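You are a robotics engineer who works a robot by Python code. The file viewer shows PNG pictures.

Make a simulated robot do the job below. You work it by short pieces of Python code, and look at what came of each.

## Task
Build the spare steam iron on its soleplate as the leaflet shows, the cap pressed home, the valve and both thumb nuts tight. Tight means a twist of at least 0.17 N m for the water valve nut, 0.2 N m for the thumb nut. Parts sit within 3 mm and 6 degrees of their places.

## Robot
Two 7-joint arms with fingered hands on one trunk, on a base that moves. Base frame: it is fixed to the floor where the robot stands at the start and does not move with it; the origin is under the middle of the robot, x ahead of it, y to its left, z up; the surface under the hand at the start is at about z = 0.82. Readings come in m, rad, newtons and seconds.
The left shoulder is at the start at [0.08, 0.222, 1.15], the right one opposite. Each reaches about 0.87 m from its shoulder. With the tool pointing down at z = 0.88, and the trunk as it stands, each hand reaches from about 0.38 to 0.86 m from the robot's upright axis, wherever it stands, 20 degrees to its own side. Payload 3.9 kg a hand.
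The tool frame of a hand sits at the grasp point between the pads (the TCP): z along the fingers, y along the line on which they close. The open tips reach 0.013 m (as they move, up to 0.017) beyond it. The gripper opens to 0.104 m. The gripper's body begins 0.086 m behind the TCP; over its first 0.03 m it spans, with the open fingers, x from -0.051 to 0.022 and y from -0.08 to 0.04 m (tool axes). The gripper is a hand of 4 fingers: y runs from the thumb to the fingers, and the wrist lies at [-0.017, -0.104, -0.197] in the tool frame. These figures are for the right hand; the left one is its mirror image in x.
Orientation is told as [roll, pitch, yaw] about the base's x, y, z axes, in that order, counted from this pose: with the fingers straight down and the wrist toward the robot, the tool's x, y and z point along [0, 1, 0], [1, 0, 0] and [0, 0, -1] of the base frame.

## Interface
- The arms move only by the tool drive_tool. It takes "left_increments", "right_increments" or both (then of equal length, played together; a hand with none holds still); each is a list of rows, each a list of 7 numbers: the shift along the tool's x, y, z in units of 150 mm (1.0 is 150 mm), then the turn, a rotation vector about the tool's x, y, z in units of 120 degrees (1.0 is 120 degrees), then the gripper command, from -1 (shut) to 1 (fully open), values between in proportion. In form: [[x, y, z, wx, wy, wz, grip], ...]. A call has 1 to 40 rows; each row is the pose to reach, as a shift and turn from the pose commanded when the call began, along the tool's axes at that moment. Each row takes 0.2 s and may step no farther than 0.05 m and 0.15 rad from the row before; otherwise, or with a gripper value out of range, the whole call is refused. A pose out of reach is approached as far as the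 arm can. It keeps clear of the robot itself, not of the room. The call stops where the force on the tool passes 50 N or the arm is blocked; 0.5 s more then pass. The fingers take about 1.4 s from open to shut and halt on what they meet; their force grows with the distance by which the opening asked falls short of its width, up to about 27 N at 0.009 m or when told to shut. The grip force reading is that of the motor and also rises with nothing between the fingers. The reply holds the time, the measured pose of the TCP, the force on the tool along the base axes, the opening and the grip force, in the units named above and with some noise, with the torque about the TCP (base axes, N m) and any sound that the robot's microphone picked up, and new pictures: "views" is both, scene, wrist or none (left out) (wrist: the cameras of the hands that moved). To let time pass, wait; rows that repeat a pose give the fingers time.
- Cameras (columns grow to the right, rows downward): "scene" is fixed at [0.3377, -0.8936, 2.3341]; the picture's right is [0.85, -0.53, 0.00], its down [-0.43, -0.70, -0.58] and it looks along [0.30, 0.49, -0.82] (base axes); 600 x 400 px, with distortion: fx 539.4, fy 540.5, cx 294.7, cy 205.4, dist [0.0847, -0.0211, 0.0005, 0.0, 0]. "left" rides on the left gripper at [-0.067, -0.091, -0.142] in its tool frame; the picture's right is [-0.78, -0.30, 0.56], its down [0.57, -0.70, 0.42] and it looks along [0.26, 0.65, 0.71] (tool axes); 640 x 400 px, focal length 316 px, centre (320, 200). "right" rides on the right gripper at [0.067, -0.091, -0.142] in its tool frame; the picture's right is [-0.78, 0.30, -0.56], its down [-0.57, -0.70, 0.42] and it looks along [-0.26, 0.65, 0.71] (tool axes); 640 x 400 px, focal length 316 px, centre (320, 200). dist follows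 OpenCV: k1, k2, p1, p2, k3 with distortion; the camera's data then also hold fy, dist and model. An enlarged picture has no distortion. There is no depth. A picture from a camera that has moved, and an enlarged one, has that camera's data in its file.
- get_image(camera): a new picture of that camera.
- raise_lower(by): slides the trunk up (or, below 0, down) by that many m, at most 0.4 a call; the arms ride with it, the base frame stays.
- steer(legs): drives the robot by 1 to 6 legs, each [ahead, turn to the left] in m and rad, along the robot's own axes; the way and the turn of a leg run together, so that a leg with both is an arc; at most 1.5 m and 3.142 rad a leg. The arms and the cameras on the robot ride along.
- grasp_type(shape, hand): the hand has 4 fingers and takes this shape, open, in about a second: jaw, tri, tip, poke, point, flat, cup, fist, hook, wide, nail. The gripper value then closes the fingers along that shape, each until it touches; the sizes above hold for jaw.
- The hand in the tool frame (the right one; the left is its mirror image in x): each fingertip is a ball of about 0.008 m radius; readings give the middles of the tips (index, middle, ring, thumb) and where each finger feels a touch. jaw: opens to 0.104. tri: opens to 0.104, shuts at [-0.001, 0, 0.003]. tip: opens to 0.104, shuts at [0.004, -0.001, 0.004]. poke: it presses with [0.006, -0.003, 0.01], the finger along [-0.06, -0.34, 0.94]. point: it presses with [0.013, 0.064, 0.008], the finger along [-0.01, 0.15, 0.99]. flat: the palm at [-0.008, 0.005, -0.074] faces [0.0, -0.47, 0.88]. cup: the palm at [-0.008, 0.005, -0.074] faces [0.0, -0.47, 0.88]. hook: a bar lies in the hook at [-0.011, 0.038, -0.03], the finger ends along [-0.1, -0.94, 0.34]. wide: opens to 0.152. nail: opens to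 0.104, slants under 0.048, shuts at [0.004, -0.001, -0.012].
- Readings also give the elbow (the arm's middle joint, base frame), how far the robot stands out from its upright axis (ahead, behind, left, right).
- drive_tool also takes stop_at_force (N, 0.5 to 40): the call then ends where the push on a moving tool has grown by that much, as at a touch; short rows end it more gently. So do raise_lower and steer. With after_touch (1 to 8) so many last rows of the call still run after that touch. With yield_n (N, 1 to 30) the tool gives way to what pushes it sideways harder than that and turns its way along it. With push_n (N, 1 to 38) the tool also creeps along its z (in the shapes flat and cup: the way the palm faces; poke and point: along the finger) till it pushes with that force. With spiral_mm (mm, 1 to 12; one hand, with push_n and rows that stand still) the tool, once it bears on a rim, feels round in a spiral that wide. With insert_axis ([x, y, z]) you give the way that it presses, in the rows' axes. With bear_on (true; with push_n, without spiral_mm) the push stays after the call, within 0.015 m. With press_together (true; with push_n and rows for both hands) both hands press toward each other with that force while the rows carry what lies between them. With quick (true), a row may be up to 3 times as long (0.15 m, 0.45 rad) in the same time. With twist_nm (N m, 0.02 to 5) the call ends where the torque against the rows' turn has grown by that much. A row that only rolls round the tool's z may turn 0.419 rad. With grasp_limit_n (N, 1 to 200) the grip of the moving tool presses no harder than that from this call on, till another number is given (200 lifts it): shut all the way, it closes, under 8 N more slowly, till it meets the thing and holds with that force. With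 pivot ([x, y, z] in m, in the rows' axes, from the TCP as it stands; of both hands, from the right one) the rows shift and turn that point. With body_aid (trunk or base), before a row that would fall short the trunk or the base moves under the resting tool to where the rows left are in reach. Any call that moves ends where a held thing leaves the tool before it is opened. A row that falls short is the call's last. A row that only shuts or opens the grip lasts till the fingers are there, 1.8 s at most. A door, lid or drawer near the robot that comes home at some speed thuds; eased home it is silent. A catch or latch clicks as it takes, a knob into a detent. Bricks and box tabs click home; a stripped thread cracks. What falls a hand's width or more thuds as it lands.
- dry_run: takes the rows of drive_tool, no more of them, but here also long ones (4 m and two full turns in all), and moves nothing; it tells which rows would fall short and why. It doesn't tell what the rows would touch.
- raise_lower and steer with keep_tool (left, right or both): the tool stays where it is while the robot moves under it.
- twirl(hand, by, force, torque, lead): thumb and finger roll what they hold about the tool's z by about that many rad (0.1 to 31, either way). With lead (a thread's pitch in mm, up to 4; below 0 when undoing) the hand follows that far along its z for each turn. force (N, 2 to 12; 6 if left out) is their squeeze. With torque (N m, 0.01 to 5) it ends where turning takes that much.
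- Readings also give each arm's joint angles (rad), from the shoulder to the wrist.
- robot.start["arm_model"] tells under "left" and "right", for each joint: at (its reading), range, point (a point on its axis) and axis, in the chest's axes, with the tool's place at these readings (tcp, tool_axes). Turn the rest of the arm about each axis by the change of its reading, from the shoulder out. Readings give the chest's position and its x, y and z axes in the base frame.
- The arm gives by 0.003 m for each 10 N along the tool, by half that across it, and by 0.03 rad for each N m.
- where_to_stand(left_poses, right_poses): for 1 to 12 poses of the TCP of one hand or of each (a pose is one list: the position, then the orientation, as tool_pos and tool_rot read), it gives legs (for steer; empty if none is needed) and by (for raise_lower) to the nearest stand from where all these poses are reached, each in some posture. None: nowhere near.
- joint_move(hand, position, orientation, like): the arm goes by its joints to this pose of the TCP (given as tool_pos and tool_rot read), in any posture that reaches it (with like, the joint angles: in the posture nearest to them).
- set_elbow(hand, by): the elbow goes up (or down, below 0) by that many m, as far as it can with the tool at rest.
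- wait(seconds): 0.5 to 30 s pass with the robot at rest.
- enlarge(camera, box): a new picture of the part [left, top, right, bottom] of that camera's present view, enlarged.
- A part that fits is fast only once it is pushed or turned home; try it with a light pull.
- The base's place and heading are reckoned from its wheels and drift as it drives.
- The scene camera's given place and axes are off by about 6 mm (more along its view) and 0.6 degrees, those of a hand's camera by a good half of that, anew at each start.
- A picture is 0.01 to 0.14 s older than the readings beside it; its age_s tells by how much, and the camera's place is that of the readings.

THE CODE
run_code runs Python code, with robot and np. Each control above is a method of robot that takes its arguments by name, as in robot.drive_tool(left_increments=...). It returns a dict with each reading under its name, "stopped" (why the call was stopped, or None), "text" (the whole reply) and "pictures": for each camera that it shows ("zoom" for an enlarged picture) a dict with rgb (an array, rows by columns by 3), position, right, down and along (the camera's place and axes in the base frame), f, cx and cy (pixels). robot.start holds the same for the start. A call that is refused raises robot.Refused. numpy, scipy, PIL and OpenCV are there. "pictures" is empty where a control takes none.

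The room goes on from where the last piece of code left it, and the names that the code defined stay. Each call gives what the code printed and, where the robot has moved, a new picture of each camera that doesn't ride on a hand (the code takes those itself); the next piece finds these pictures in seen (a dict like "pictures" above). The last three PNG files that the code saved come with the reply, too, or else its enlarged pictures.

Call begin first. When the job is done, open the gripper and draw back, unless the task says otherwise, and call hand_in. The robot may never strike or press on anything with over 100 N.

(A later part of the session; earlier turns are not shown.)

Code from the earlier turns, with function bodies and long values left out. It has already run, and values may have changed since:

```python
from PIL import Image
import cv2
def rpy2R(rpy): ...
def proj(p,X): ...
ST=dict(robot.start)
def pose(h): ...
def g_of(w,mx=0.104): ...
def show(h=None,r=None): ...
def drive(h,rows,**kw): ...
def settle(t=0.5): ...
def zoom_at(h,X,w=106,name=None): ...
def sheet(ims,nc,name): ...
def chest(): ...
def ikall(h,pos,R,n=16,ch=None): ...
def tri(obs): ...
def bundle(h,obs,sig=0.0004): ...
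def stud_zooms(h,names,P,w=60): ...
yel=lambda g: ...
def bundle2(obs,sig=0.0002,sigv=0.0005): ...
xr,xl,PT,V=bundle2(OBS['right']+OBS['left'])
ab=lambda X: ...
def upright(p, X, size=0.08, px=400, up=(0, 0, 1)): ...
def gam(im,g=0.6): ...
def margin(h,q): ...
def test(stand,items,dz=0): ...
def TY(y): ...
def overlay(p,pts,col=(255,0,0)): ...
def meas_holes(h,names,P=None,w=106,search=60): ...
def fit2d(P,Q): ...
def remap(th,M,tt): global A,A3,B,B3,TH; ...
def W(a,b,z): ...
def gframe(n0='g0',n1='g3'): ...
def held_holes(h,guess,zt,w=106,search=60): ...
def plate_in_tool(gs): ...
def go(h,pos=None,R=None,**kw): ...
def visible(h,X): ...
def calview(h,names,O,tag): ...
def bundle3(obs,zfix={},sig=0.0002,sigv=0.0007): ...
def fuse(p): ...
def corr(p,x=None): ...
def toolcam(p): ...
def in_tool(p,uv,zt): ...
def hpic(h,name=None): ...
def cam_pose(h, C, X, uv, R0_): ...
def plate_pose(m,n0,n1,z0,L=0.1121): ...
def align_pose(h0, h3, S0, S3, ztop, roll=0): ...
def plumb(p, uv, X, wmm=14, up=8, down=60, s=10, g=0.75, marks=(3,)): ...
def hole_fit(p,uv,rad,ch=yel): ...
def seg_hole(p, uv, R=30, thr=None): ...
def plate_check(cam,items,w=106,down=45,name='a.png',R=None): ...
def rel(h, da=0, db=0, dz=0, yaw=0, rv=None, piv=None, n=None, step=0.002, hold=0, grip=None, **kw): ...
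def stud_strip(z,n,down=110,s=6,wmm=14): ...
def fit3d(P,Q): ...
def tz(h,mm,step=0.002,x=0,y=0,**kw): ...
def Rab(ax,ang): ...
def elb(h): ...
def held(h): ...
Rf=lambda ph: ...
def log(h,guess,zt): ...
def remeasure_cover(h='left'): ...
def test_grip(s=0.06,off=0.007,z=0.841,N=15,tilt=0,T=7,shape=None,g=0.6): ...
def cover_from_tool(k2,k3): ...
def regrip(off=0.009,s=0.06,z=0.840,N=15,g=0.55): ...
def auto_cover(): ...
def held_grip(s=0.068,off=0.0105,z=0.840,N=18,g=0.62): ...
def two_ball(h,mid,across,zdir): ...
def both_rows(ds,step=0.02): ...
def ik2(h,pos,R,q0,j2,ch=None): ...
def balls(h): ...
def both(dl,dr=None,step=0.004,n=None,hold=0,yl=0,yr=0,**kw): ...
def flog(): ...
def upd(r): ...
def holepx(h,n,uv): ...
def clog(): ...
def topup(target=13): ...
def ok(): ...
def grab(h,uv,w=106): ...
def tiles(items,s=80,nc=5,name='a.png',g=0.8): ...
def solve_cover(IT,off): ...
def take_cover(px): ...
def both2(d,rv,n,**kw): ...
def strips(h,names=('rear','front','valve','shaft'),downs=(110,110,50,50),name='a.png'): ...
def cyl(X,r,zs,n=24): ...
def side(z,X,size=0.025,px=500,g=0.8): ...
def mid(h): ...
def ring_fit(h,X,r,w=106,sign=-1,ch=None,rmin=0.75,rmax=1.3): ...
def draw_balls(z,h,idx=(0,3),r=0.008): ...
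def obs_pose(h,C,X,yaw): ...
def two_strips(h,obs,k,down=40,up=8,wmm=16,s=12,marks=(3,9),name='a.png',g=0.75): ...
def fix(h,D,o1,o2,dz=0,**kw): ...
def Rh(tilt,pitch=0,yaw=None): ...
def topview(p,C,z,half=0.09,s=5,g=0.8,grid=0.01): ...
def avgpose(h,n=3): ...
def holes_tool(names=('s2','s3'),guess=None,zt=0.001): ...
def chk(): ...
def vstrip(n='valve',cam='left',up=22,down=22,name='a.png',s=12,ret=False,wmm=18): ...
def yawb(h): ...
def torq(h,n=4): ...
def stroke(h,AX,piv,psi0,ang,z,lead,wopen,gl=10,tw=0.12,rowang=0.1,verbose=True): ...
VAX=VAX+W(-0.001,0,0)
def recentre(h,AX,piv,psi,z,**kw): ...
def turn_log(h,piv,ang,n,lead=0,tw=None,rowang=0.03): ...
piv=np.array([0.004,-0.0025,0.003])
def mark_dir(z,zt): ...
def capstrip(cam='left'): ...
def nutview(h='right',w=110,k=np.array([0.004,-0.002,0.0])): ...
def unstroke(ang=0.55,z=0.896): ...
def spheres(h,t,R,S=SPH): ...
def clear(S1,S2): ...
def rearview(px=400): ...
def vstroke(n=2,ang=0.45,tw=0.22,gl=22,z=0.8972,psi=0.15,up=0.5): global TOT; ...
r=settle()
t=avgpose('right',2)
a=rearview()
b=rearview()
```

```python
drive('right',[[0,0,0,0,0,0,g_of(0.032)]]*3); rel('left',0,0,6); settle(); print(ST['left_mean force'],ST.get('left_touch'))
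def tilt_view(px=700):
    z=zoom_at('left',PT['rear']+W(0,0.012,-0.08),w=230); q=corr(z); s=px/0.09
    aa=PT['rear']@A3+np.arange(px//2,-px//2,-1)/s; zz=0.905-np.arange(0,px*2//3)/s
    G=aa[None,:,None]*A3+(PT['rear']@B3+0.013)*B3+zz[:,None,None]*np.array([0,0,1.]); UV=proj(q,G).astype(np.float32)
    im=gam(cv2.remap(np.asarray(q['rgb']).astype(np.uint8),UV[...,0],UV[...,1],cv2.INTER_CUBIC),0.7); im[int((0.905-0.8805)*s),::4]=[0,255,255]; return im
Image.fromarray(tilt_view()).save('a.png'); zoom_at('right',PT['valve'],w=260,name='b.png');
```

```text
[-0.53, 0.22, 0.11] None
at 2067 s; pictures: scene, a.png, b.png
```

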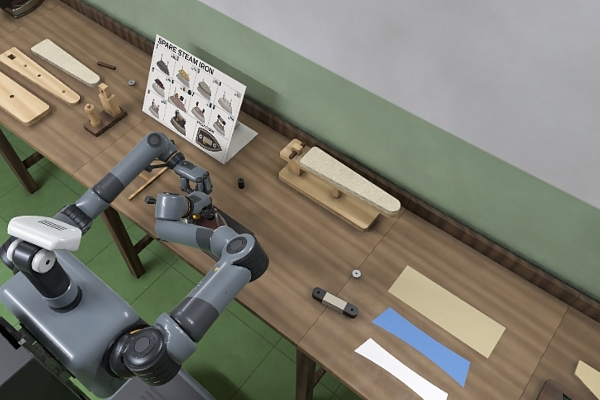

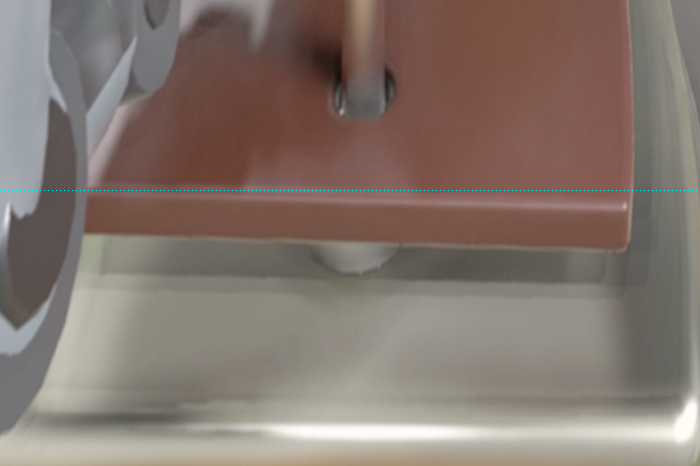

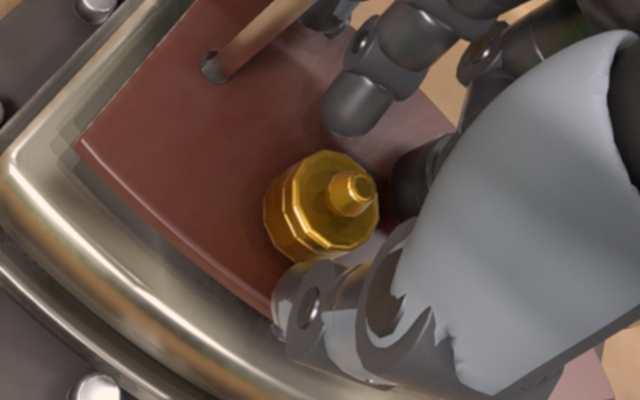

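```python
def lpress(Fz=17,verbose=True):
    for i in range(10):
        settle(); F=ST['left_mean force']
        if verbose: print('  L',F,'| R',ST['right_grip_width'],ST['right_finger_force'],ST.get('right_touch'),ST['right_mean force'])
        if F[2]>Fz-1.5: break
        rel('left',0,0,-min(3.0,max(0.6,(Fz-F[2])/2.2)))
def lfree():
    rel('left',0,0,12,step=0.003); settle()
    if ST['left_mean force'][2]>0.8: rel('left',0,0,3); settle()
def regrip(gl=22,z=0.8968,psi=0.15):
    drive('right',[[0,0,0,0,0,0,g_of(0.030)]]*2); rel('right',0,0,2.0); recentre('right',VAX,piv,psi,z+0.001); t=avgpose('right',3); R=pose('right')[1]; d=ab(VAX-(t+R@piv))*1000; rel('right',d[0],d[1],(z-t[2])*1000); settle()
    if ST.get('right_touch'): print('touch',ST['right_touch']); rel('right',0,0,1.2)
    drive('right',[[0,0,0,0,0,0,-1]]*3,grasp_limit_n=gl); T,F=torq('right',2); print('grip',np.round(T,3),np.round(F,1),ST['right_finger_force'],ST['right_grip_width'],pose('right')[0][2],ST.get('right_touch'))
regrip(); a=nutview(); lpress(); sheet([a,nutview()],2,'a.png'); print(ST['right_fingertips'])
```

```text
grip [ 0.005 -0.005  0.025] [-2.5  1.3  0.1] 21.9 0.0142 0.8948 [[0.0061, 0.0091, 0.003], None, None, [-0.0007, -0.0115, 0.0009]]
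  L [-0.16, 0.15, 0.24] | R 0.0138 21.9 [[0.0057, 0.0094, 0.0036], None, None, [-0.0013, -0.0121, 0.0007]] [-2.53, 0.92, -0.03]
  L [-0.04, 0.05, 0.13] | R 0.0137 22.5 [[0.0071, 0.0088, 0.0036], None, None, [0.0013, -0.0123, 0.0014]] [-2.45, -0.28, 0.16]
  L [0.04, 0.38, 0.26] | R 0.0137 21.9 [[0.0072, 0.0086, 0.0028], None, None, [0.0011, -0.0121, 0.0016]] [-2.39, -0.93, -0.13]
  L [-0.35, 0.67, 3.62] | R 0.001 1.2 [[0.0069, 0.0091, 0.0054], None, None, None] [-1.23, -0.36, 0.65]
  L [0.78, -2.19, 8.74] | R 0.0 22.3 None [-2.6, 4.56, -0.39]
  L [1.92, -3.07, 14.23] | R 0.0 21.8 [[0.0131, 0.0171, 0.0143], None, None, None] [-2.04, 5.63, -0.24]
  L [0.49, -3.34, 14.93] | R 0.0 22.1 [[0.0126, 0.0182, 0.0146], None, None, None] [-1.98, 5.86, 0.04]
  L [1.58, -3.83, 17.6] | R 0.0 21.9 [[0.0128, 0.0183, 0.0149], None, None, None] [-1.18, 5.98, -0.19]
[[0.0083, 0.0149, 0.0067], [-0.0112, -0.0024, -0.0575], [-0.0307, -0.0042, -0.064], [-0.0089, -0.0157, 0.004]]
at 2083 s; pictures: scene, a.png
```

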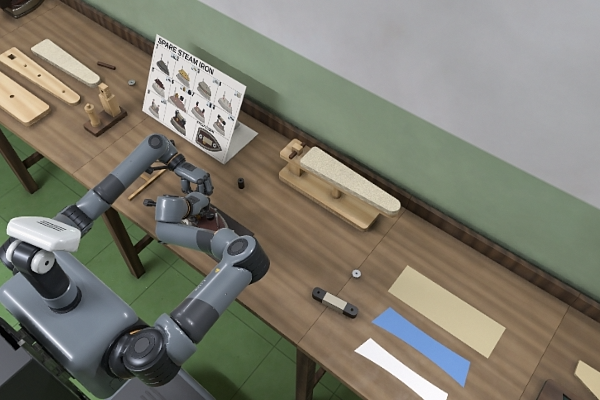

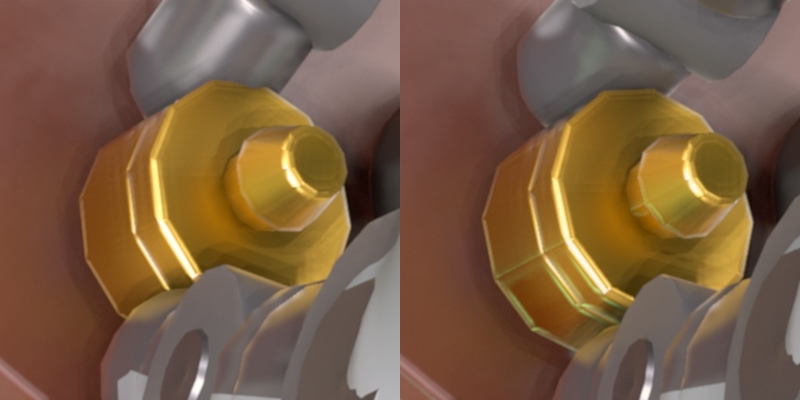

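```python
drive('right',[[0,0,0,0,0,0,g_of(0.032)]]*3); lfree()
def tilt(ret=False):
    im=tilt_view(); g=im.astype(float); red=g[...,0]-(g[...,1]+g[...,2])/2; xs=np.arange(130,290,6).tolist()+np.arange(420,590,6).tolist(); ys=[]
    for x in xs:
        col=cv2.GaussianBlur(red[150:330,x-2:x+3].mean(1)[:,None],(0,0),1.2).ravel(); col[38:43]=col[36]; d=np.diff(col); d[33:47]=0; ys.append(150+np.argmin(d))
    xs=np.array(xs); ys=np.array(ys); p=np.polyfit(xs,ys,1); ok=np.abs(ys-np.polyval(p,xs))<4
    if ok.sum()>10: p=np.polyfit(xs[ok],ys[ok],1)
    return (round(p[0],3),im) if ret else round(p[0],3)
print('tilt',tilt())
for i in range(2):
    regrip(z=0.8975); rel('right',0,0,0.5,yaw=-0.42,piv=piv,n=8); print('tilt',tilt(),ST['right_torque'])
regrip(z=0.8975)
for i in range(9):
    rel('left',0,0,-2.0); settle(); print(ST['left_mean force'],'tilt',tilt(),'| R',ST['right_grip_width'],ST['right_finger_force'],ST.get('right_touch'))
    if not held('right') or ST['left_mean force'][2]>10: break
Image.fromarray(tilt(True)[1]).save('a.png')
```

```text
tilt 0.013
grip [ 0.    -0.01  -0.005] [-2.3  0.7  0.1] 21.9 0.0155 0.8998 [[0.0062, 0.009, 0.0041], None, None, [-0.0002, -0.0123, 0.0029]]
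tilt 0.041 [0.0, 0.11, 0.01]
grip [-0.005  0.025  0.015] [-1.  -0.3 -1.5] 9.4 0.0175 0.8973 [[0.0057, 0.0092, 0.0032], None, None, [0.001, -0.0123, 0.0033]]
tilt 0.048 [0.0, -0.03, 0.02]
grip [-0.02   0.035 -0.035] [-2.6  1.4 -0. ] 22.2 0.0172 0.8956 [[0.006, 0.0096, 0.0034], None, None, [-0.0006, -0.0117, 0.0017]]
[0.46, 0.21, 2.73] tilt 0.011 | R 0.017 21.9 [[0.0061, 0.0092, 0.0021], None, None, [0.0002, -0.0117, 0.0024]]
[-0.24, 0.69, 4.82] tilt 0.006 | R 0.0228 0.1 None
at 2121 s; pictures: scene, a.png
```

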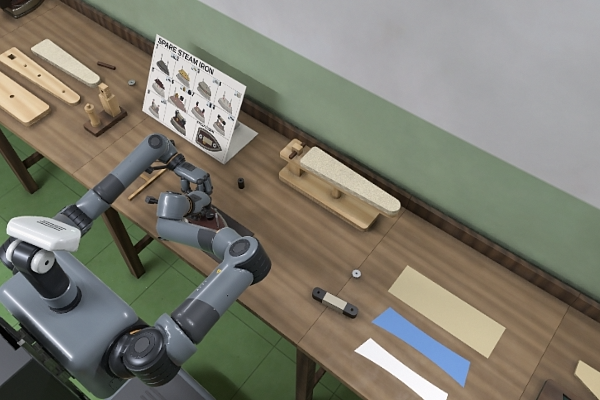

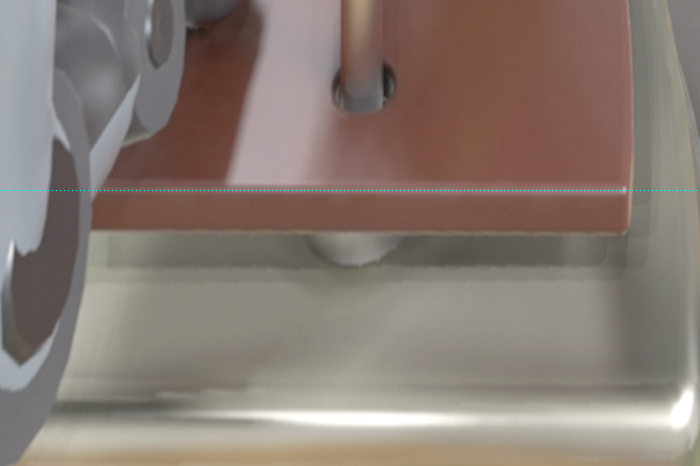

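```python
drive('right',[[0,0,0,0,0,0,g_of(0.030)]]*3); lpress(17,False); print(ST['left_mean force'],tilt())
def taxis(n=3,h='right',AX=None):
    T,F=torq(h,n); t,R=pose(h); r_=(VAX if AX is None else AX)-t; return round(T[2]-(r_[0]*F[1]-r_[1]*F[0]),3),np.round(F,1)
def place(psi=0.15,z=0.8968,pv=None):
    pv=piv if pv is None else pv
    recentre('right',VAX,pv,psi,z+0.001); t=avgpose('right',3); R=pose('right')[1]; d=ab(VAX-(t+R@pv))*1000; rel('right',d[0],d[1],(z-t[2])*1000); settle()
pv=np.array([0.003,-0.002,0.003]); place(pv=pv); ims=[nutview()]
for w in [0.020,0.015,0.010,0.006]:
    drive('right',[[0,0,0,0,0,0,g_of(w)]]*3,grasp_limit_n=200); print(w,taxis(2),ST['right_grip_width'],ST['right_finger_force'],np.array(ST['right_fingertips'])[[0,3]].tolist(),ST.get('right_touch')); ims.append(nutview())
sheet(ims,3,'a.png')
```

```text
[0.83, -0.38, 16.61] -0.006
0.02 (np.float64(-0.013), array([-0.2,  0.7,  0.1])) 0.0198 2.3 [[0.0074, 0.0165, 0.005], [-0.0011, -0.02, 0.0026]] None
0.015 (np.float64(0.019), array([0. , 1.2, 0.6])) 0.0169 7.6 [[0.0074, 0.0165, 0.005], [-0.0021, -0.0193, 0.0029]] None
0.01 (np.float64(0.027), array([0.1, 1.6, 0.9])) 0.0126 10.0 [[0.0074, 0.0165, 0.005], [-0.0034, -0.0189, 0.003]] [[0.0129, 0.0182, 0.0143], None, None, None]
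0.006 (np.float64(0.053), array([ 0.1,  2.6, -0.1])) 0.0124 19.9 [[0.0079, 0.0161, 0.0054], [-0.0063, -0.0163, 0.003]] [[0.0134, 0.0171, 0.015], None, None, None]
at 2141 s; pictures: scene, a.png
```

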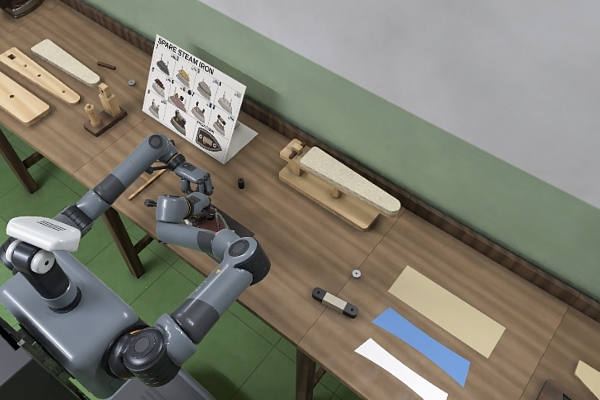

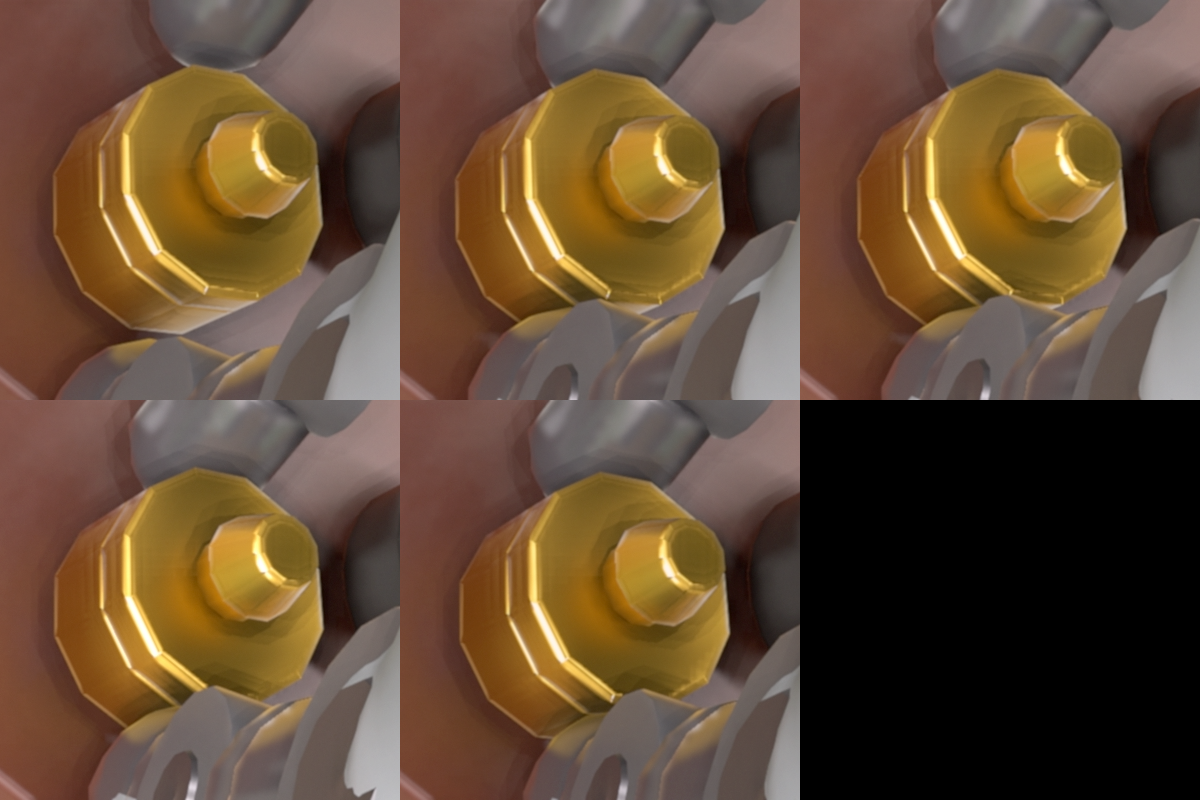

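```python
drive('right',[[0,0,0,0,0,0,g_of(0.030)]]*3); lfree(); rel('left',0,0,8); settle(); print('tilt',tilt())
tl0,Rl0=pose('left')
rel('left',75,25,0,step=0.01); rel('left',0,0,-60,step=0.008,stop_at_force=3); rel('left',0,0,-25,step=0.0015,stop_at_force=3); lpress(12,False); print(ST['left_mean force'],ST.get('left_touch'),pose('left')[0][2])
regrip(z=0.897); print(ST['right_fingertips'])
drive('right',[[0,0,0,0,0,0,g_of(0.030)]]*3)
rel('left',0,0,15,step=0.004); t,_=pose('left'); rel('left',0,0,(tl0[2]-t[2])*1000,step=0.01); go('left',tl0,Rl0,step=0.01,stop_at_force=3); show('left')
```

```text
tilt 0.027
STOPPED: stopped in row 12 (left hand): the force on the tool changed by as much as was asked; the commanded pose now lies on the
[-0.25, -1.25, 10.92] [[-0.0019, 0.0037, 0.0105], None, None, None] 0.8284
grip [ 0.01  -0.015 -0.01 ] [-0.6  1.  -0.1] 10.4 0.0183 0.8955 [[0.0054, 0.0093, 0.0031], None, None, [0.0005, -0.0128, 0.0018]]
[[0.0081, 0.0144, 0.0042], [-0.0106, -0.002, -0.0571], [-0.0302, -0.0044, -0.0641], [0.0003, -0.02, 0.0034]]
left t 2173.2 pos [0.6317 0.121  0.9028] rot [-0.445 -0.395 -0.809] F [0.6, -0.2, 0.7] T [0.0, 0.0, 0.01] w 0.0 gf 0.0 | stopped: None
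at 2173 s; pictures: scene, 2404_zoom.png
```

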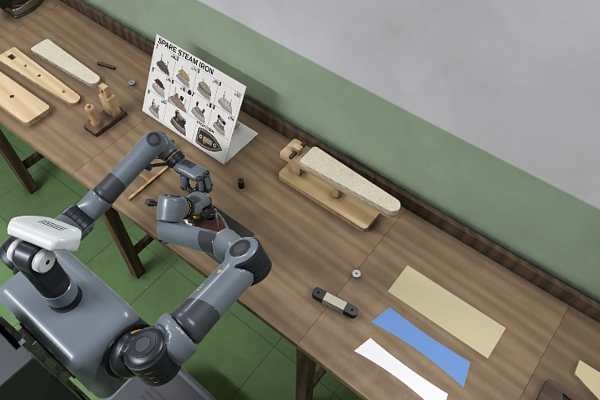

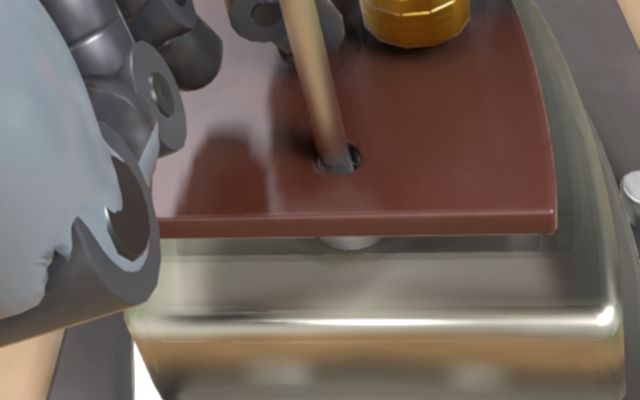

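```python
rel('left',0,0,-8); rel('left',0,0,-8,step=0.001,stop_at_force=3); lpress(17,False); print(ST['left_mean force'],tilt())
pv=np.array([0.0015,-0.002,0.003]); place(psi=0.15,z=0.8978,pv=pv)
drive('right',[[0,0,0,0,0,0,g_of(0.008)]]*3,grasp_limit_n=200); print(taxis(2),ST['right_grip_width'],ST['right_finger_force'],np.array(ST['right_fingertips'])[[0,3]].tolist(),ST.get('right_touch'))
def lnut():
    z=zoom_at('left',PT['valve']+[0,0,0.004],w=70); return gam(upright(z,PT['valve']+[0,0,0.004],size=0.016,px=300)['rgb'],0.8)
ims=[nutview()[50:350,50:350]]; im2=[lnut()]
for i in range(3):
    rel('right',0,0,0,yaw=-0.13,piv=pv,n=4); print(taxis(3),ST['right_grip_width'],ST['right_finger_force'],np.array(ST['right_fingertips'])[[0,3]].tolist(),ST.get('right_touch'),ST.get('heard')); ims.append(nutview()[50:350,50:350]); im2.append(lnut())
sheet(ims+im2,4,'a.png')
```

```text
STOPPED: stopped in row 8 (left hand): the force on the tool changed by as much as was asked; the commanded pose now lies on the 
[0.92, -2.77, 17.64] -0.006
(np.float64(-0.041), array([-2. ,  2.7,  0.3])) 0.0132 14.1 [[0.0079, 0.015, 0.0055], [-0.0017, -0.0197, 0.003]] None
(np.float64(0.053), array([-1.4,  3.6, -0.2])) 0.0132 14.5 [[0.0079, 0.015, 0.0055], [-0.0046, -0.0198, 0.0038]] None None
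(np.float64(0.056), array([-0.5,  6.5, -0.2])) 0.0128 13.8 [[0.0079, 0.015, 0.0055], [-0.0039, -0.0205, 0.0025]] None None
(np.float64(0.053), array([-0.6,  7.4,  0.2])) 0.0124 13.2 [[0.0079, 0.015, 0.0055], [-0.0029, -0.0203, 0.0032]] None None
at 2197 s; pictures: scene, a.png
```

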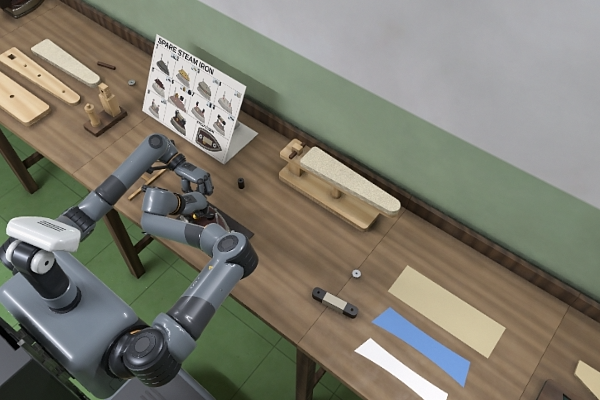

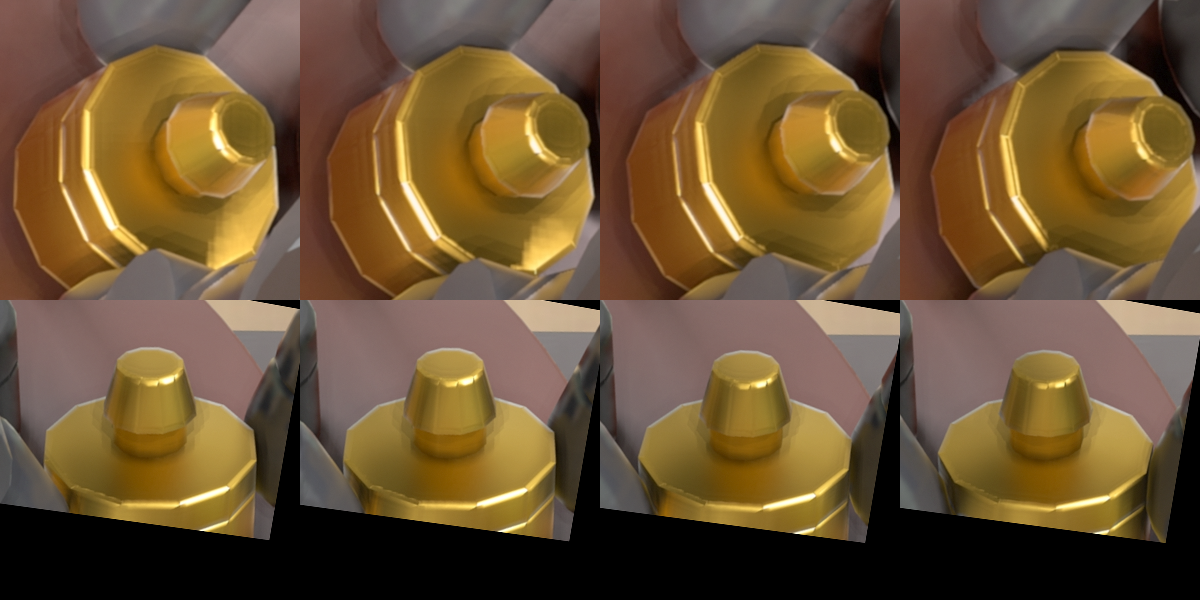

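```python
drive('right',[[0,0,0,0,0,0,g_of(0.030)]]*3)
def lset(tg=0.02,maxF=30):
    # move the left finger until the plate's tilt is near tg
    for i in range(8):
        settle(); tl=tilt(); F=ST['left_mean force'][2]
        if tl<tg-0.007 and F>0.8: rel('left',0,0,1.5 if tl>0.004 else 3.0)
        elif tl>tg+0.009 and F<maxF: rel('left',0,0,-min(3,0.8+(tl-tg)*60))
        else: break
    return tl,ST['left_mean force']
print(lset())
TOT=0; LOG=[]
def sstroke(ang=0.45,psi=0.15,tw=0.25,z=0.8965,gl=24,tg=0.022):
    global TOT
    drive('right',[[0,0,0,0,0,0,g_of(0.030)]]*2); rel('right',0,0,1.5); place(psi,z)
    if ST.get('right_touch'): rel('right',0,0,1.2)
    l=lset(tg)
    drive('right',[[0,0,0,0,0,0,-1]]*3,grasp_limit_n=gl); settle(); y0=yawb('right')
    if not held('right'): print('no touch',l); return None
    r=rel('right',0,0,0.4,yaw=-ang,piv=piv,n=int(ang/0.035),twist_nm=tw); a_=y0-yawb('right'); TOT+=a_; T,F=taxis(3); tl=tilt()
    print('TOT',round(TOT,2),'T',T,F,'gf',ST['right_finger_force'],'w',ST['right_grip_width'],'z',pose('right')[0][2],'tilt',l[0],tl,'L',ST['left_mean force'],held('right'),ST.get('heard'),(r['stopped'] or '')[:70]); LOG.append((TOT,T,tl,ST['left_mean force'][2])); return r
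for i in range(5):
    r=sstroke()
    if r is None or r['stopped']: break
Image.fromarray(tilt_view()).save('a.png')
```

```text
(np.float64(0.028), [-0.26, -0.45, 1.25])
TOT 0.45 T 0.062 [ 0.3  1.7 -1.9] gf 23.9 w 0.0152 z 0.8942 tilt 0.029 0.029 L [-0.04, 0.05, 2.22] True None 
TOT 0.89 T 0.074 [-2.   0.1 -0.1] gf 23.8 w 0.0143 z 0.8979 tilt 0.024 0.031 L [0.05, 0.83, 3.16] True None 
TOT 1.34 T 0.092 [-0.9 -0.7  0.1] gf 24.0 w 0.0152 z 0.8971 tilt 0.029 0.038 L [0.59, -1.66, 3.99] True None 
TOT 1.78 T 0.199 [-1.5  0.6 -0.5] gf 24.1 w 0.0155 z 0.896 tilt 0.026 0.028 L [-0.72, -0.41, 7.36] True None 
STOPPED: stopped in row 12 (right hand): the torque grew by the amount asked; the commanded pose is now the measured one
TOT 2.21 T 0.098 [ 0.2 -2.4 -0.1] gf 24.6 w 0.015 z 0.8937 tilt 0.03 0.068 L [-0.64, 0.38, 3.82] True None stopped in row 12 (right hand): the torque grew by the amount asked; t
at 2278 s; pictures: scene, a.png
```

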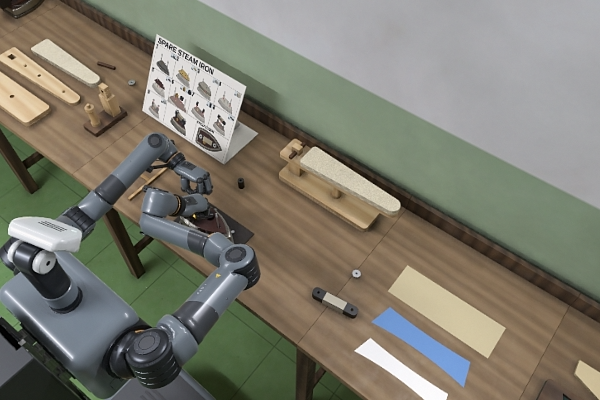

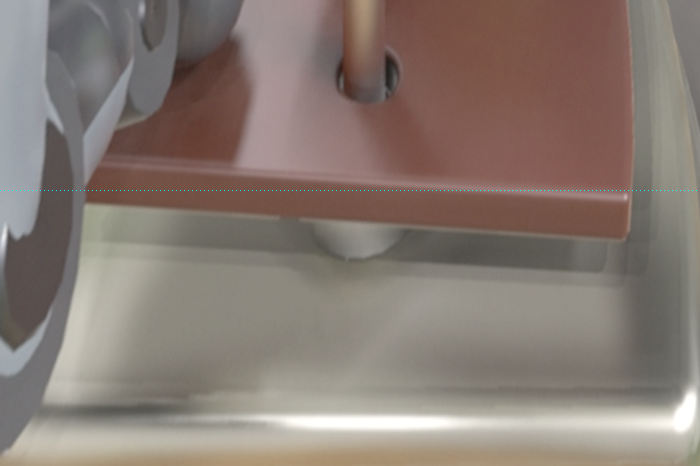

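```python
drive('right',[[0,0,0,0,0,0,g_of(0.031)]]*3)
for i in range(12):
    settle(); t,R=pose('left'); print(ST['left_mean force'],tilt(),np.round(ab(t+R@np.array(ST['left_fingertips'][0])-PT['rear']),4),ST.get('heard'))
    if ST['left_mean force'][2]>20 or tilt()<0.002: break
    rel('left',0,0,-1.5)
Image.fromarray(tilt_view()).save('a.png')
```

```text
[0.02, -0.82, 3.09] 0.066 [ 0.0245 -0.0003] None
[0.05, 0.39, 5.66] 0.056 [0.0239 0.0001] None
[-0.18, -0.56, 7.67] 0.045 [0.0242 0.0001] None
[-0.79, -1.79, 9.32] 0.034 [ 0.0256 -0.0015] None
[0.83, -0.95, 11.3] 0.028 [ 0.0255 -0.0012] None
[-0.5, -1.84, 12.96] 0.022 [ 0.0263 -0.0004] None
[-1.19, 0.91, 15.0] 0.022 [0.0257 0.0002] None
[-0.95, 0.21, 18.26] 0.021 [ 0.0272 -0.0009] None
[-1.3, 0.54, 19.19] 0.021 [0.0256 0.0005] None
[-1.56, -0.13, 21.51] 0.019 [0.0257 0.0004] None
at 2290 s; pictures: scene, a.png
```

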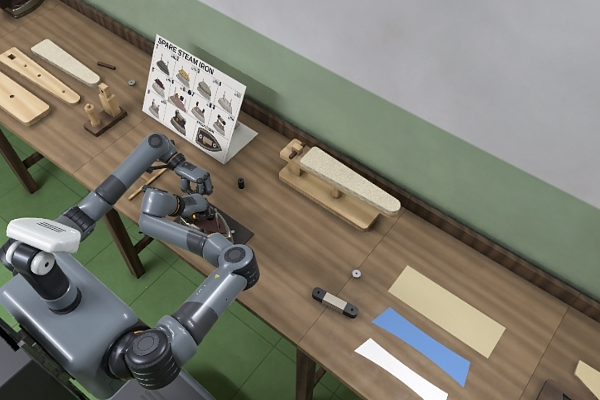

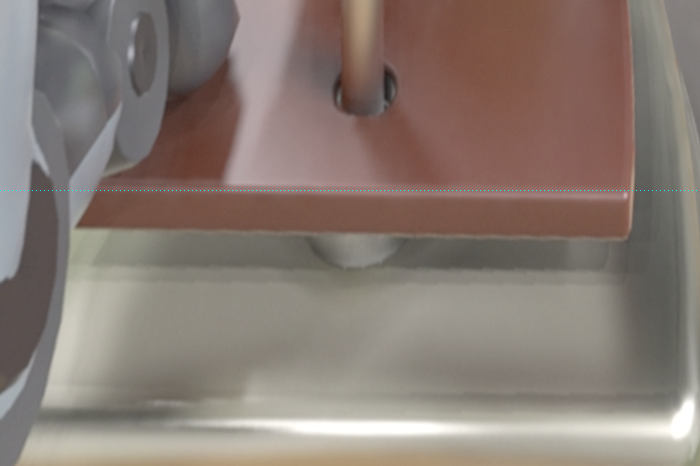

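```python
rel('left',0,0,3.5); settle(); print(ST['left_mean force'])
rel('right',0,0,1.5); place(0.12,0.8962)
if ST.get('right_touch'): rel('right',0,0,1.2)
drive('right',[[0,0,0,0,0,0,-1]]*3,grasp_limit_n=26); print(taxis(3),ST['right_grip_width'],ST['right_finger_force'],ST.get('right_touch'),ST['left_mean force'],tilt())
im2=[lnut()]
if held('right'):
  for i in range(6):
    r=rel('right',0,0,0,yaw=-0.05,piv=piv,n=3); T,F=taxis(4); print(T,F,ST['right_grip_width'],held('right'),ST['left_mean force'],ST.get('heard')); im2.append(lnut())
    if T>0.25 or not held('right'): break
sheet(im2,4,'a.png')
```

```text
[0.23, 0.39, 16.48]
(np.float64(-0.101), array([ 0.5, -0.4,  4.3])) 0.0002 25.7 None [0.38, 0.68, 17.05] 0.02
at 2301 s; pictures: scene, a.png
```

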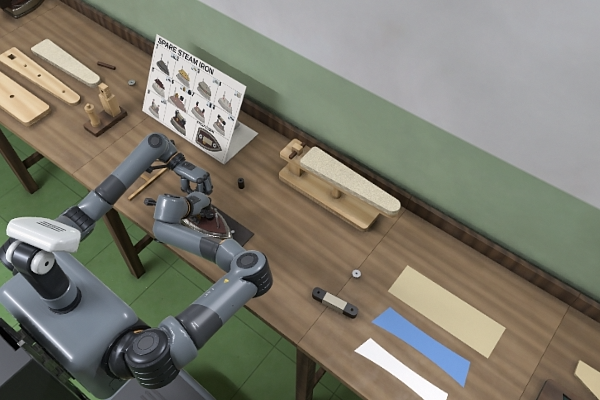

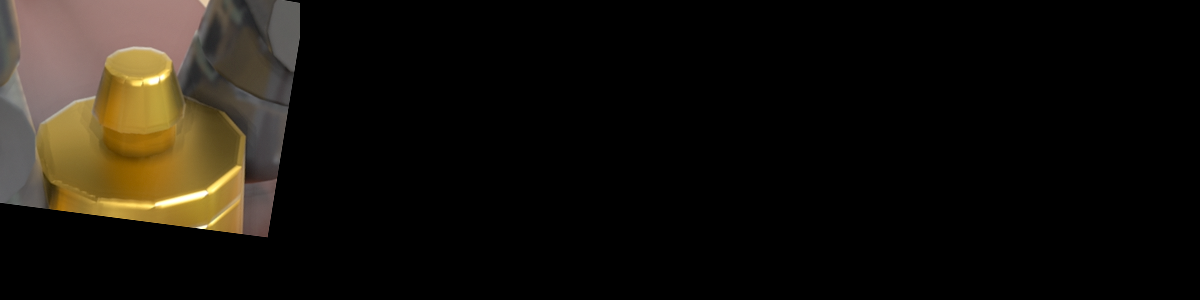

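```python
drive('right',[[0,0,0,0,0,0,g_of(0.031)]]*3)
for i in range(8):
    settle()
    if ST['left_mean force'][2]<10.3: break
    rel('left',0,0,1.2)
print(ST['left_mean force'],tilt())
rel('right',0,0,1.5); place(0.12,0.8962)
if ST.get('right_touch'): rel('right',0,0,1.2)
drive('right',[[0,0,0,0,0,0,g_of(0.018)]]*3,grasp_limit_n=26); settle(); print(ST.get('right_touch'),ST['left_mean force'],tilt())
im2=[lnut()]
if held('right'):
  drive('right',[[0,0,0,0,0,0,-1]]*3,grasp_limit_n=26); print(taxis(3),ST['right_grip_width'],ST['right_finger_force'],ST.get('right_touch'))
  for i in range(7):
    r=rel('right',0,0,0,yaw=-0.05,piv=piv,n=3); T,F=taxis(4); print(T,F,ST['right_grip_width'],held('right'),ST['left_mean force'],ST.get('heard')); im2.append(lnut())
    if T>0.25 or not held('right'): break
sheet(im2,4,'a.png')
```

```text
[1.27, -1.95, 8.7] 0.024
[[0.0079, 0.0106, 0.0019], None, None, [0.0025, -0.0115, 0.0016]] [0.5, -1.13, 9.07] 0.024
(np.float64(0.024), array([ 4. ,  2.4, -4.7])) 0.0103 25.4 [[0.0081, -0.0039, 0.0009], None, None, None]
0.023 [ 4.2  2.  -4.3] 0.0105 False [-0.26, 0.61, 2.65] snap
at 2322 s; pictures: scene, a.png
```

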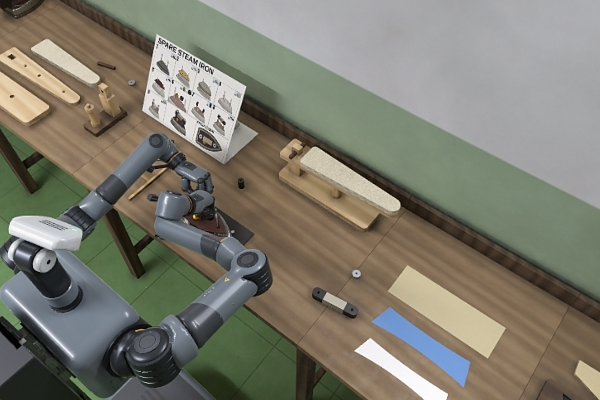

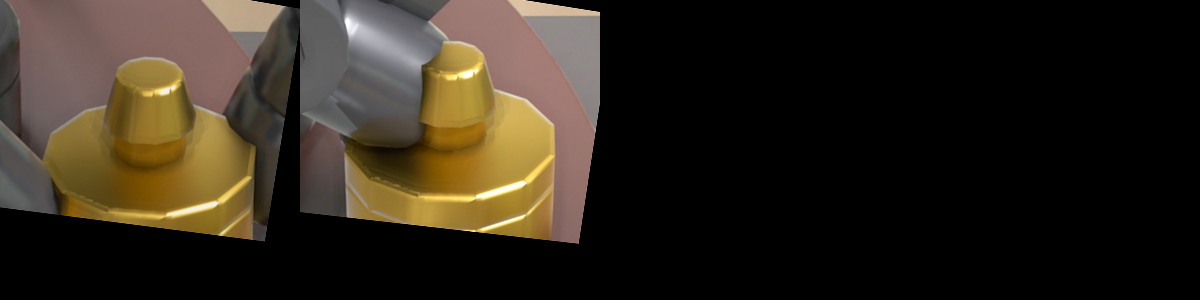

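```python
ST.pop('heard',None)
drive('right',[[0,0,0,0,0,0,g_of(0.031)]]*3); settle(); show(); print(ST.get('heard'),tilt())
rel('right',0,0,22,step=0.004,stop_at_force=4); settle(); print(ST['left_mean force'],tilt(),ST.get('heard'))
z=zoom_at('right',np.r_[PT['shaft'][:2],0.897],w=220,name='a.png'); zoom_at('left',PT['shaft'],w=200,name='b.png');
```

```text
left t 2327.0 pos [0.6332 0.1212 0.8908] rot [-0.444 -0.395 -0.812] F [2.1, -1.0, 0.5] T [-0.01, 0.02, -0.01] w 0.0 gf 0.0 | stopped: None
right t 2327.0 pos [0.6079 0.0712 0.8985] rot [-0.006 -0.02   0.407] F [-3.7, -1.8, 0.1] T [-0.03, -0.01, 0.0] w 0.0313 gf 0.0 | stopped: None
None 0.042
[-0.3, -1.51, 1.31] 0.042 None
at 2330 s; pictures: scene, a.png, b.png
```

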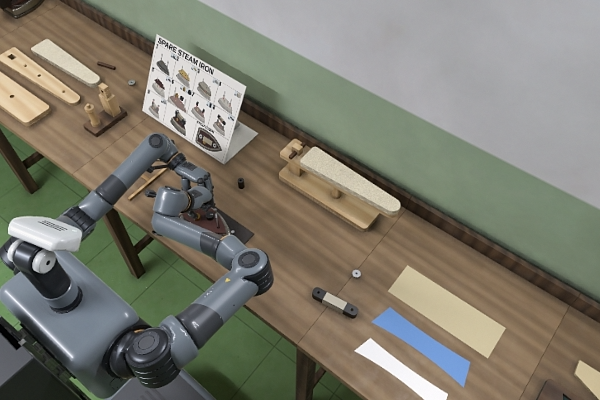

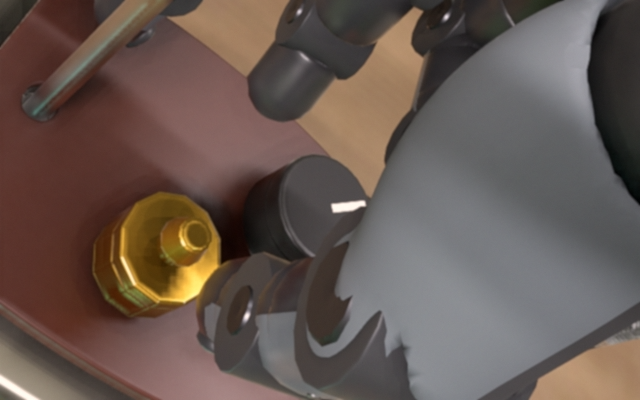

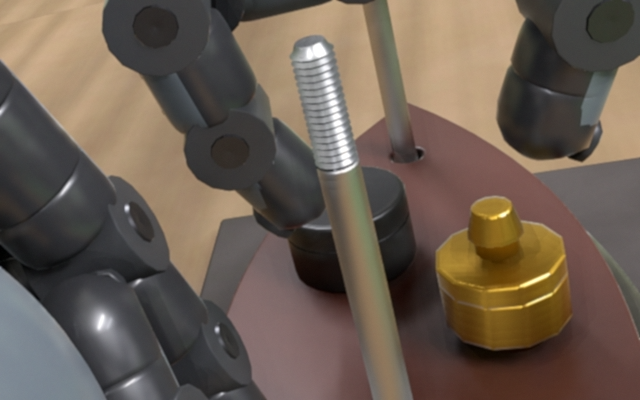

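```python
rel('left',0,0,10,step=0.002); settle(); print(ST['left_mean force'],tilt(),ST.get('heard'))
rel('right',0,0,70,step=0.008,stop_at_force=4); 
go('right',W(0.615,-0.215,0.99),TY(0.3)); settle(); print(tilt(),ST.get('heard'))
z=zoom_at('right',np.r_[PT['shaft'][:2],0.897],w=106); am,top=mark_dir(z,0.898); print(np.degrees(am))
sheet([top,capstrip()],2,'a.png'); Image.fromarray(tilt_view()).save('b.png')
```

```text
[0.31, 0.16, -0.09] 0.046 None
0.046 None
-49.785604763796776
at 2336 s; pictures: scene, a.png, b.png
```

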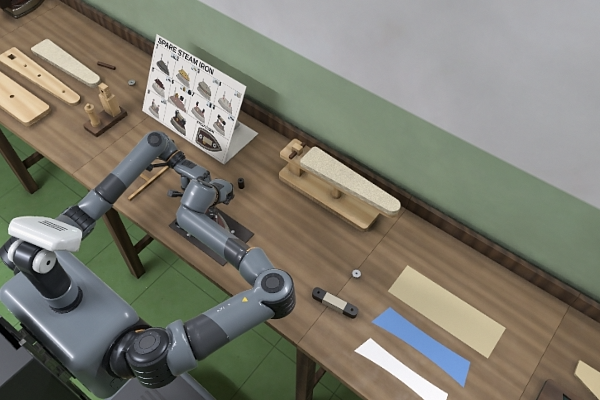

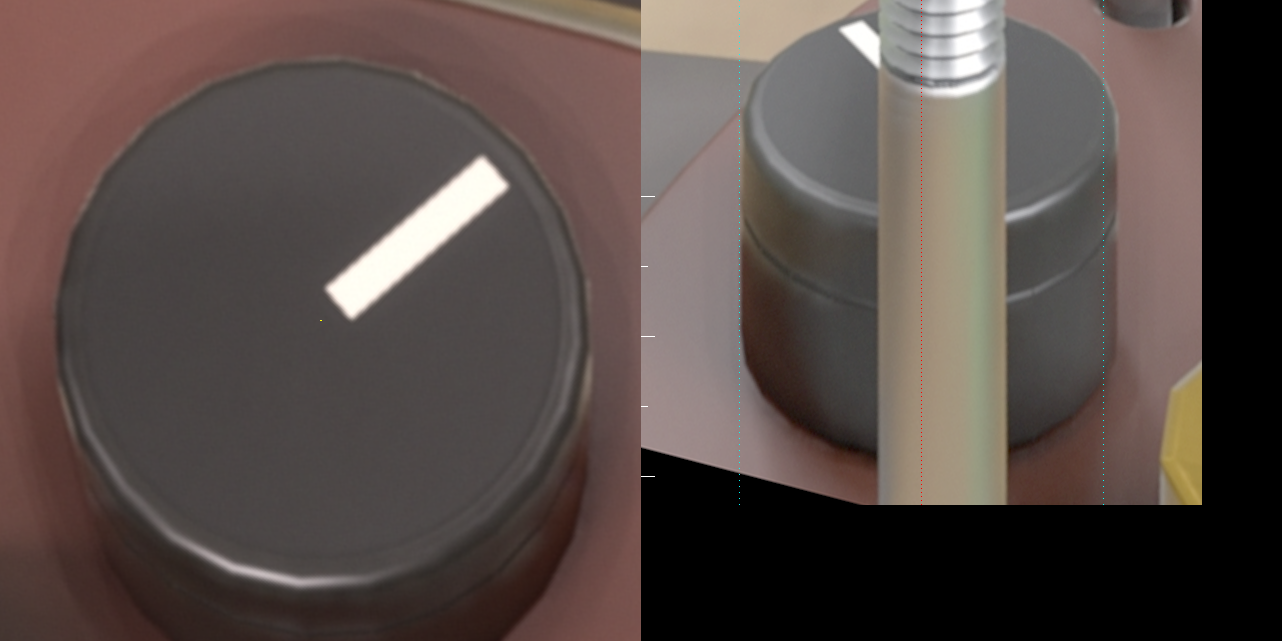

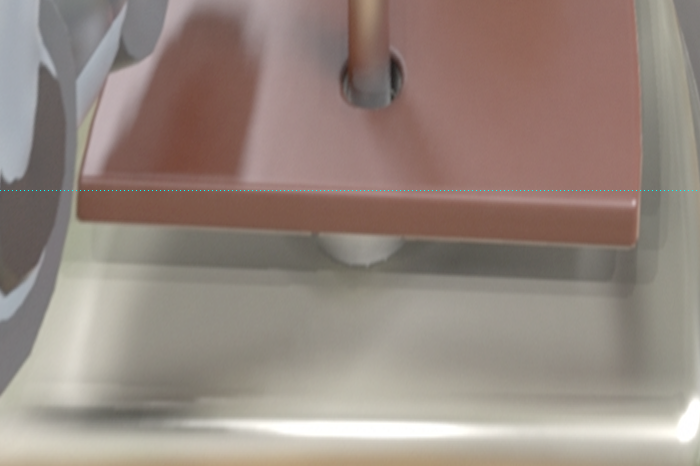

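```python
rel('left',10,45,15,step=0.01)
PITCH=-0.02; pc=np.array([0.004,-0.001,0.003]); CAPX=np.r_[(PT['shaft']+W(-0.0003,0.0003,0))[:2],0.898]
drive('right',[[0,0,0,0,0,0,g_of(0.038)]]*2)
Rt=rpy2R(TY(0.25)); go('right',np.r_[(CAPX-Rt@pc)[:2],0.99],Rt); recentre('right',CAPX,pc,0.25,0.92,stop_at_force=3); settle()
z=zoom_at('right',CAPX,w=130); t,R=pose('right'); Image.fromarray(overlay(z,cyl(CAPX,0.013,[0.898])+[np.r_[(t+R@pc)[:2],0.898]])).save('b.png')
t=avgpose('right',2); d=ab(CAPX-(t+R@pc))*1000; rel('right',d[0],d[1],(0.8972-t[2])*1000,step=0.003,stop_at_force=3); settle(); print(ST.get('right_touch'),pose('right')[0][2])
drive('right',[[0,0,0,0,0,0,-1]]*3,grasp_limit_n=12); print(taxis(3,AX=CAPX),ST['right_grip_width'],ST['right_finger_force'],ST.get('right_touch'))
if held('right'):
    for i in range(3):
        r=rel('right',0,0,0,yaw=0.13,piv=pc,n=4,twist_nm=0.1); T=taxis(3,AX=CAPX); z=zoom_at('right',CAPX,w=130); am,top=mark_dir(z,0.898); print(T,np.degrees(am),ST.get('heard'))
        if r['stopped']: break
    Image.fromarray(top).save('a.png')
```

```text
None 0.8946
(np.float64(-0.038), array([-0.8,  0.3, -0.2])) 0.0189 11.8 [[0.0083, 0.0118, 0.0042], None, None, [0.0012, -0.015, 0.002]]
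(np.float64(-0.056), array([-0.4, -0.4,  0.3])) -45.426925812171255 None
(np.float64(0.002), array([-1.2,  1. ,  0.5])) -34.54112655034295 pop
(np.float64(0.012), array([-0.4, -0.2,  1.9])) -27.59530682904149 pop
at 2360 s; pictures: scene, b.png, a.png
```

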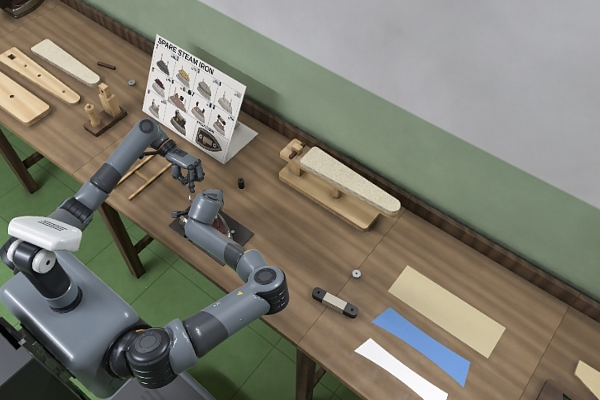

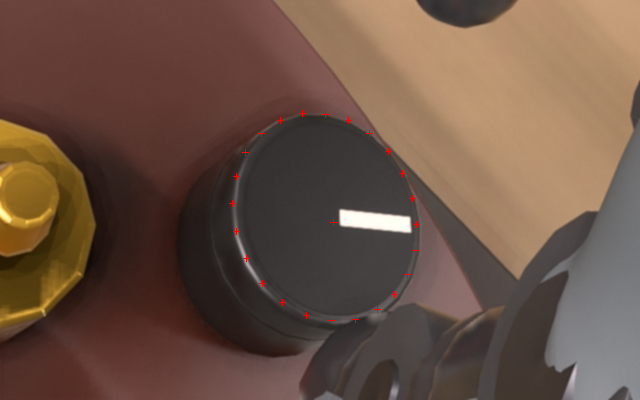

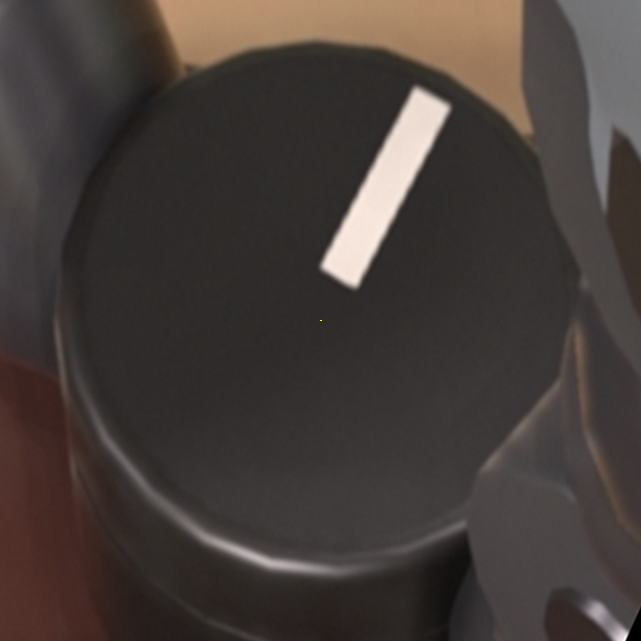

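```python
ST.pop('heard',None)
drive('right',[[0,0,0,0,0,0,g_of(0.036)]]*3); rel('right',0,0,3); recentre('right',CAPX,pc,0.2,0.8985); t=avgpose('right',2); R=pose('right')[1]; d=ab(CAPX-(t+R@pc))*1000; rel('right',d[0],d[1],(0.898-t[2])*1000); settle(); print(ST.get('right_touch'))
drive('right',[[0,0,0,0,0,0,-1]]*3,grasp_limit_n=8); print(ST.get('right_touch'),ST['right_grip_width'])
for i in range(3):
    settle(); z=zoom_at('right',CAPX,w=130); am,top=mark_dir(z,0.899); print(np.degrees(am),yawb('right'))
    if abs(am+0.008)<0.015: break
    rel('right',0,0,0,yaw=-0.008-am,piv=pc)
drive('right',[[0,0,0,0,0,0,g_of(0.036)]]*3); settle(); z=zoom_at('right',CAPX,w=130); am,top=mark_dir(z,0.899); print(np.degrees(am)); Image.fromarray(top).save('a.png')
rel('right',0,0,26,step=0.006); recentre('right',CAPX,pc,0.3,0.925); settle(); print('tilt',tilt())
```

```text
[[0.01, 0.0269, 0.0132], None, None, None]
[[0.0055, 0.0122, 0.0042], None, None, [0.0004, -0.0142, 0.0025]] 0.0218
-29.186358174097098 0.19940226817723444
-1.0848706281405467 0.6954022681772343
-0.7438058188683896
tilt 0.106
at 2376 s; pictures: scene, a.png
```

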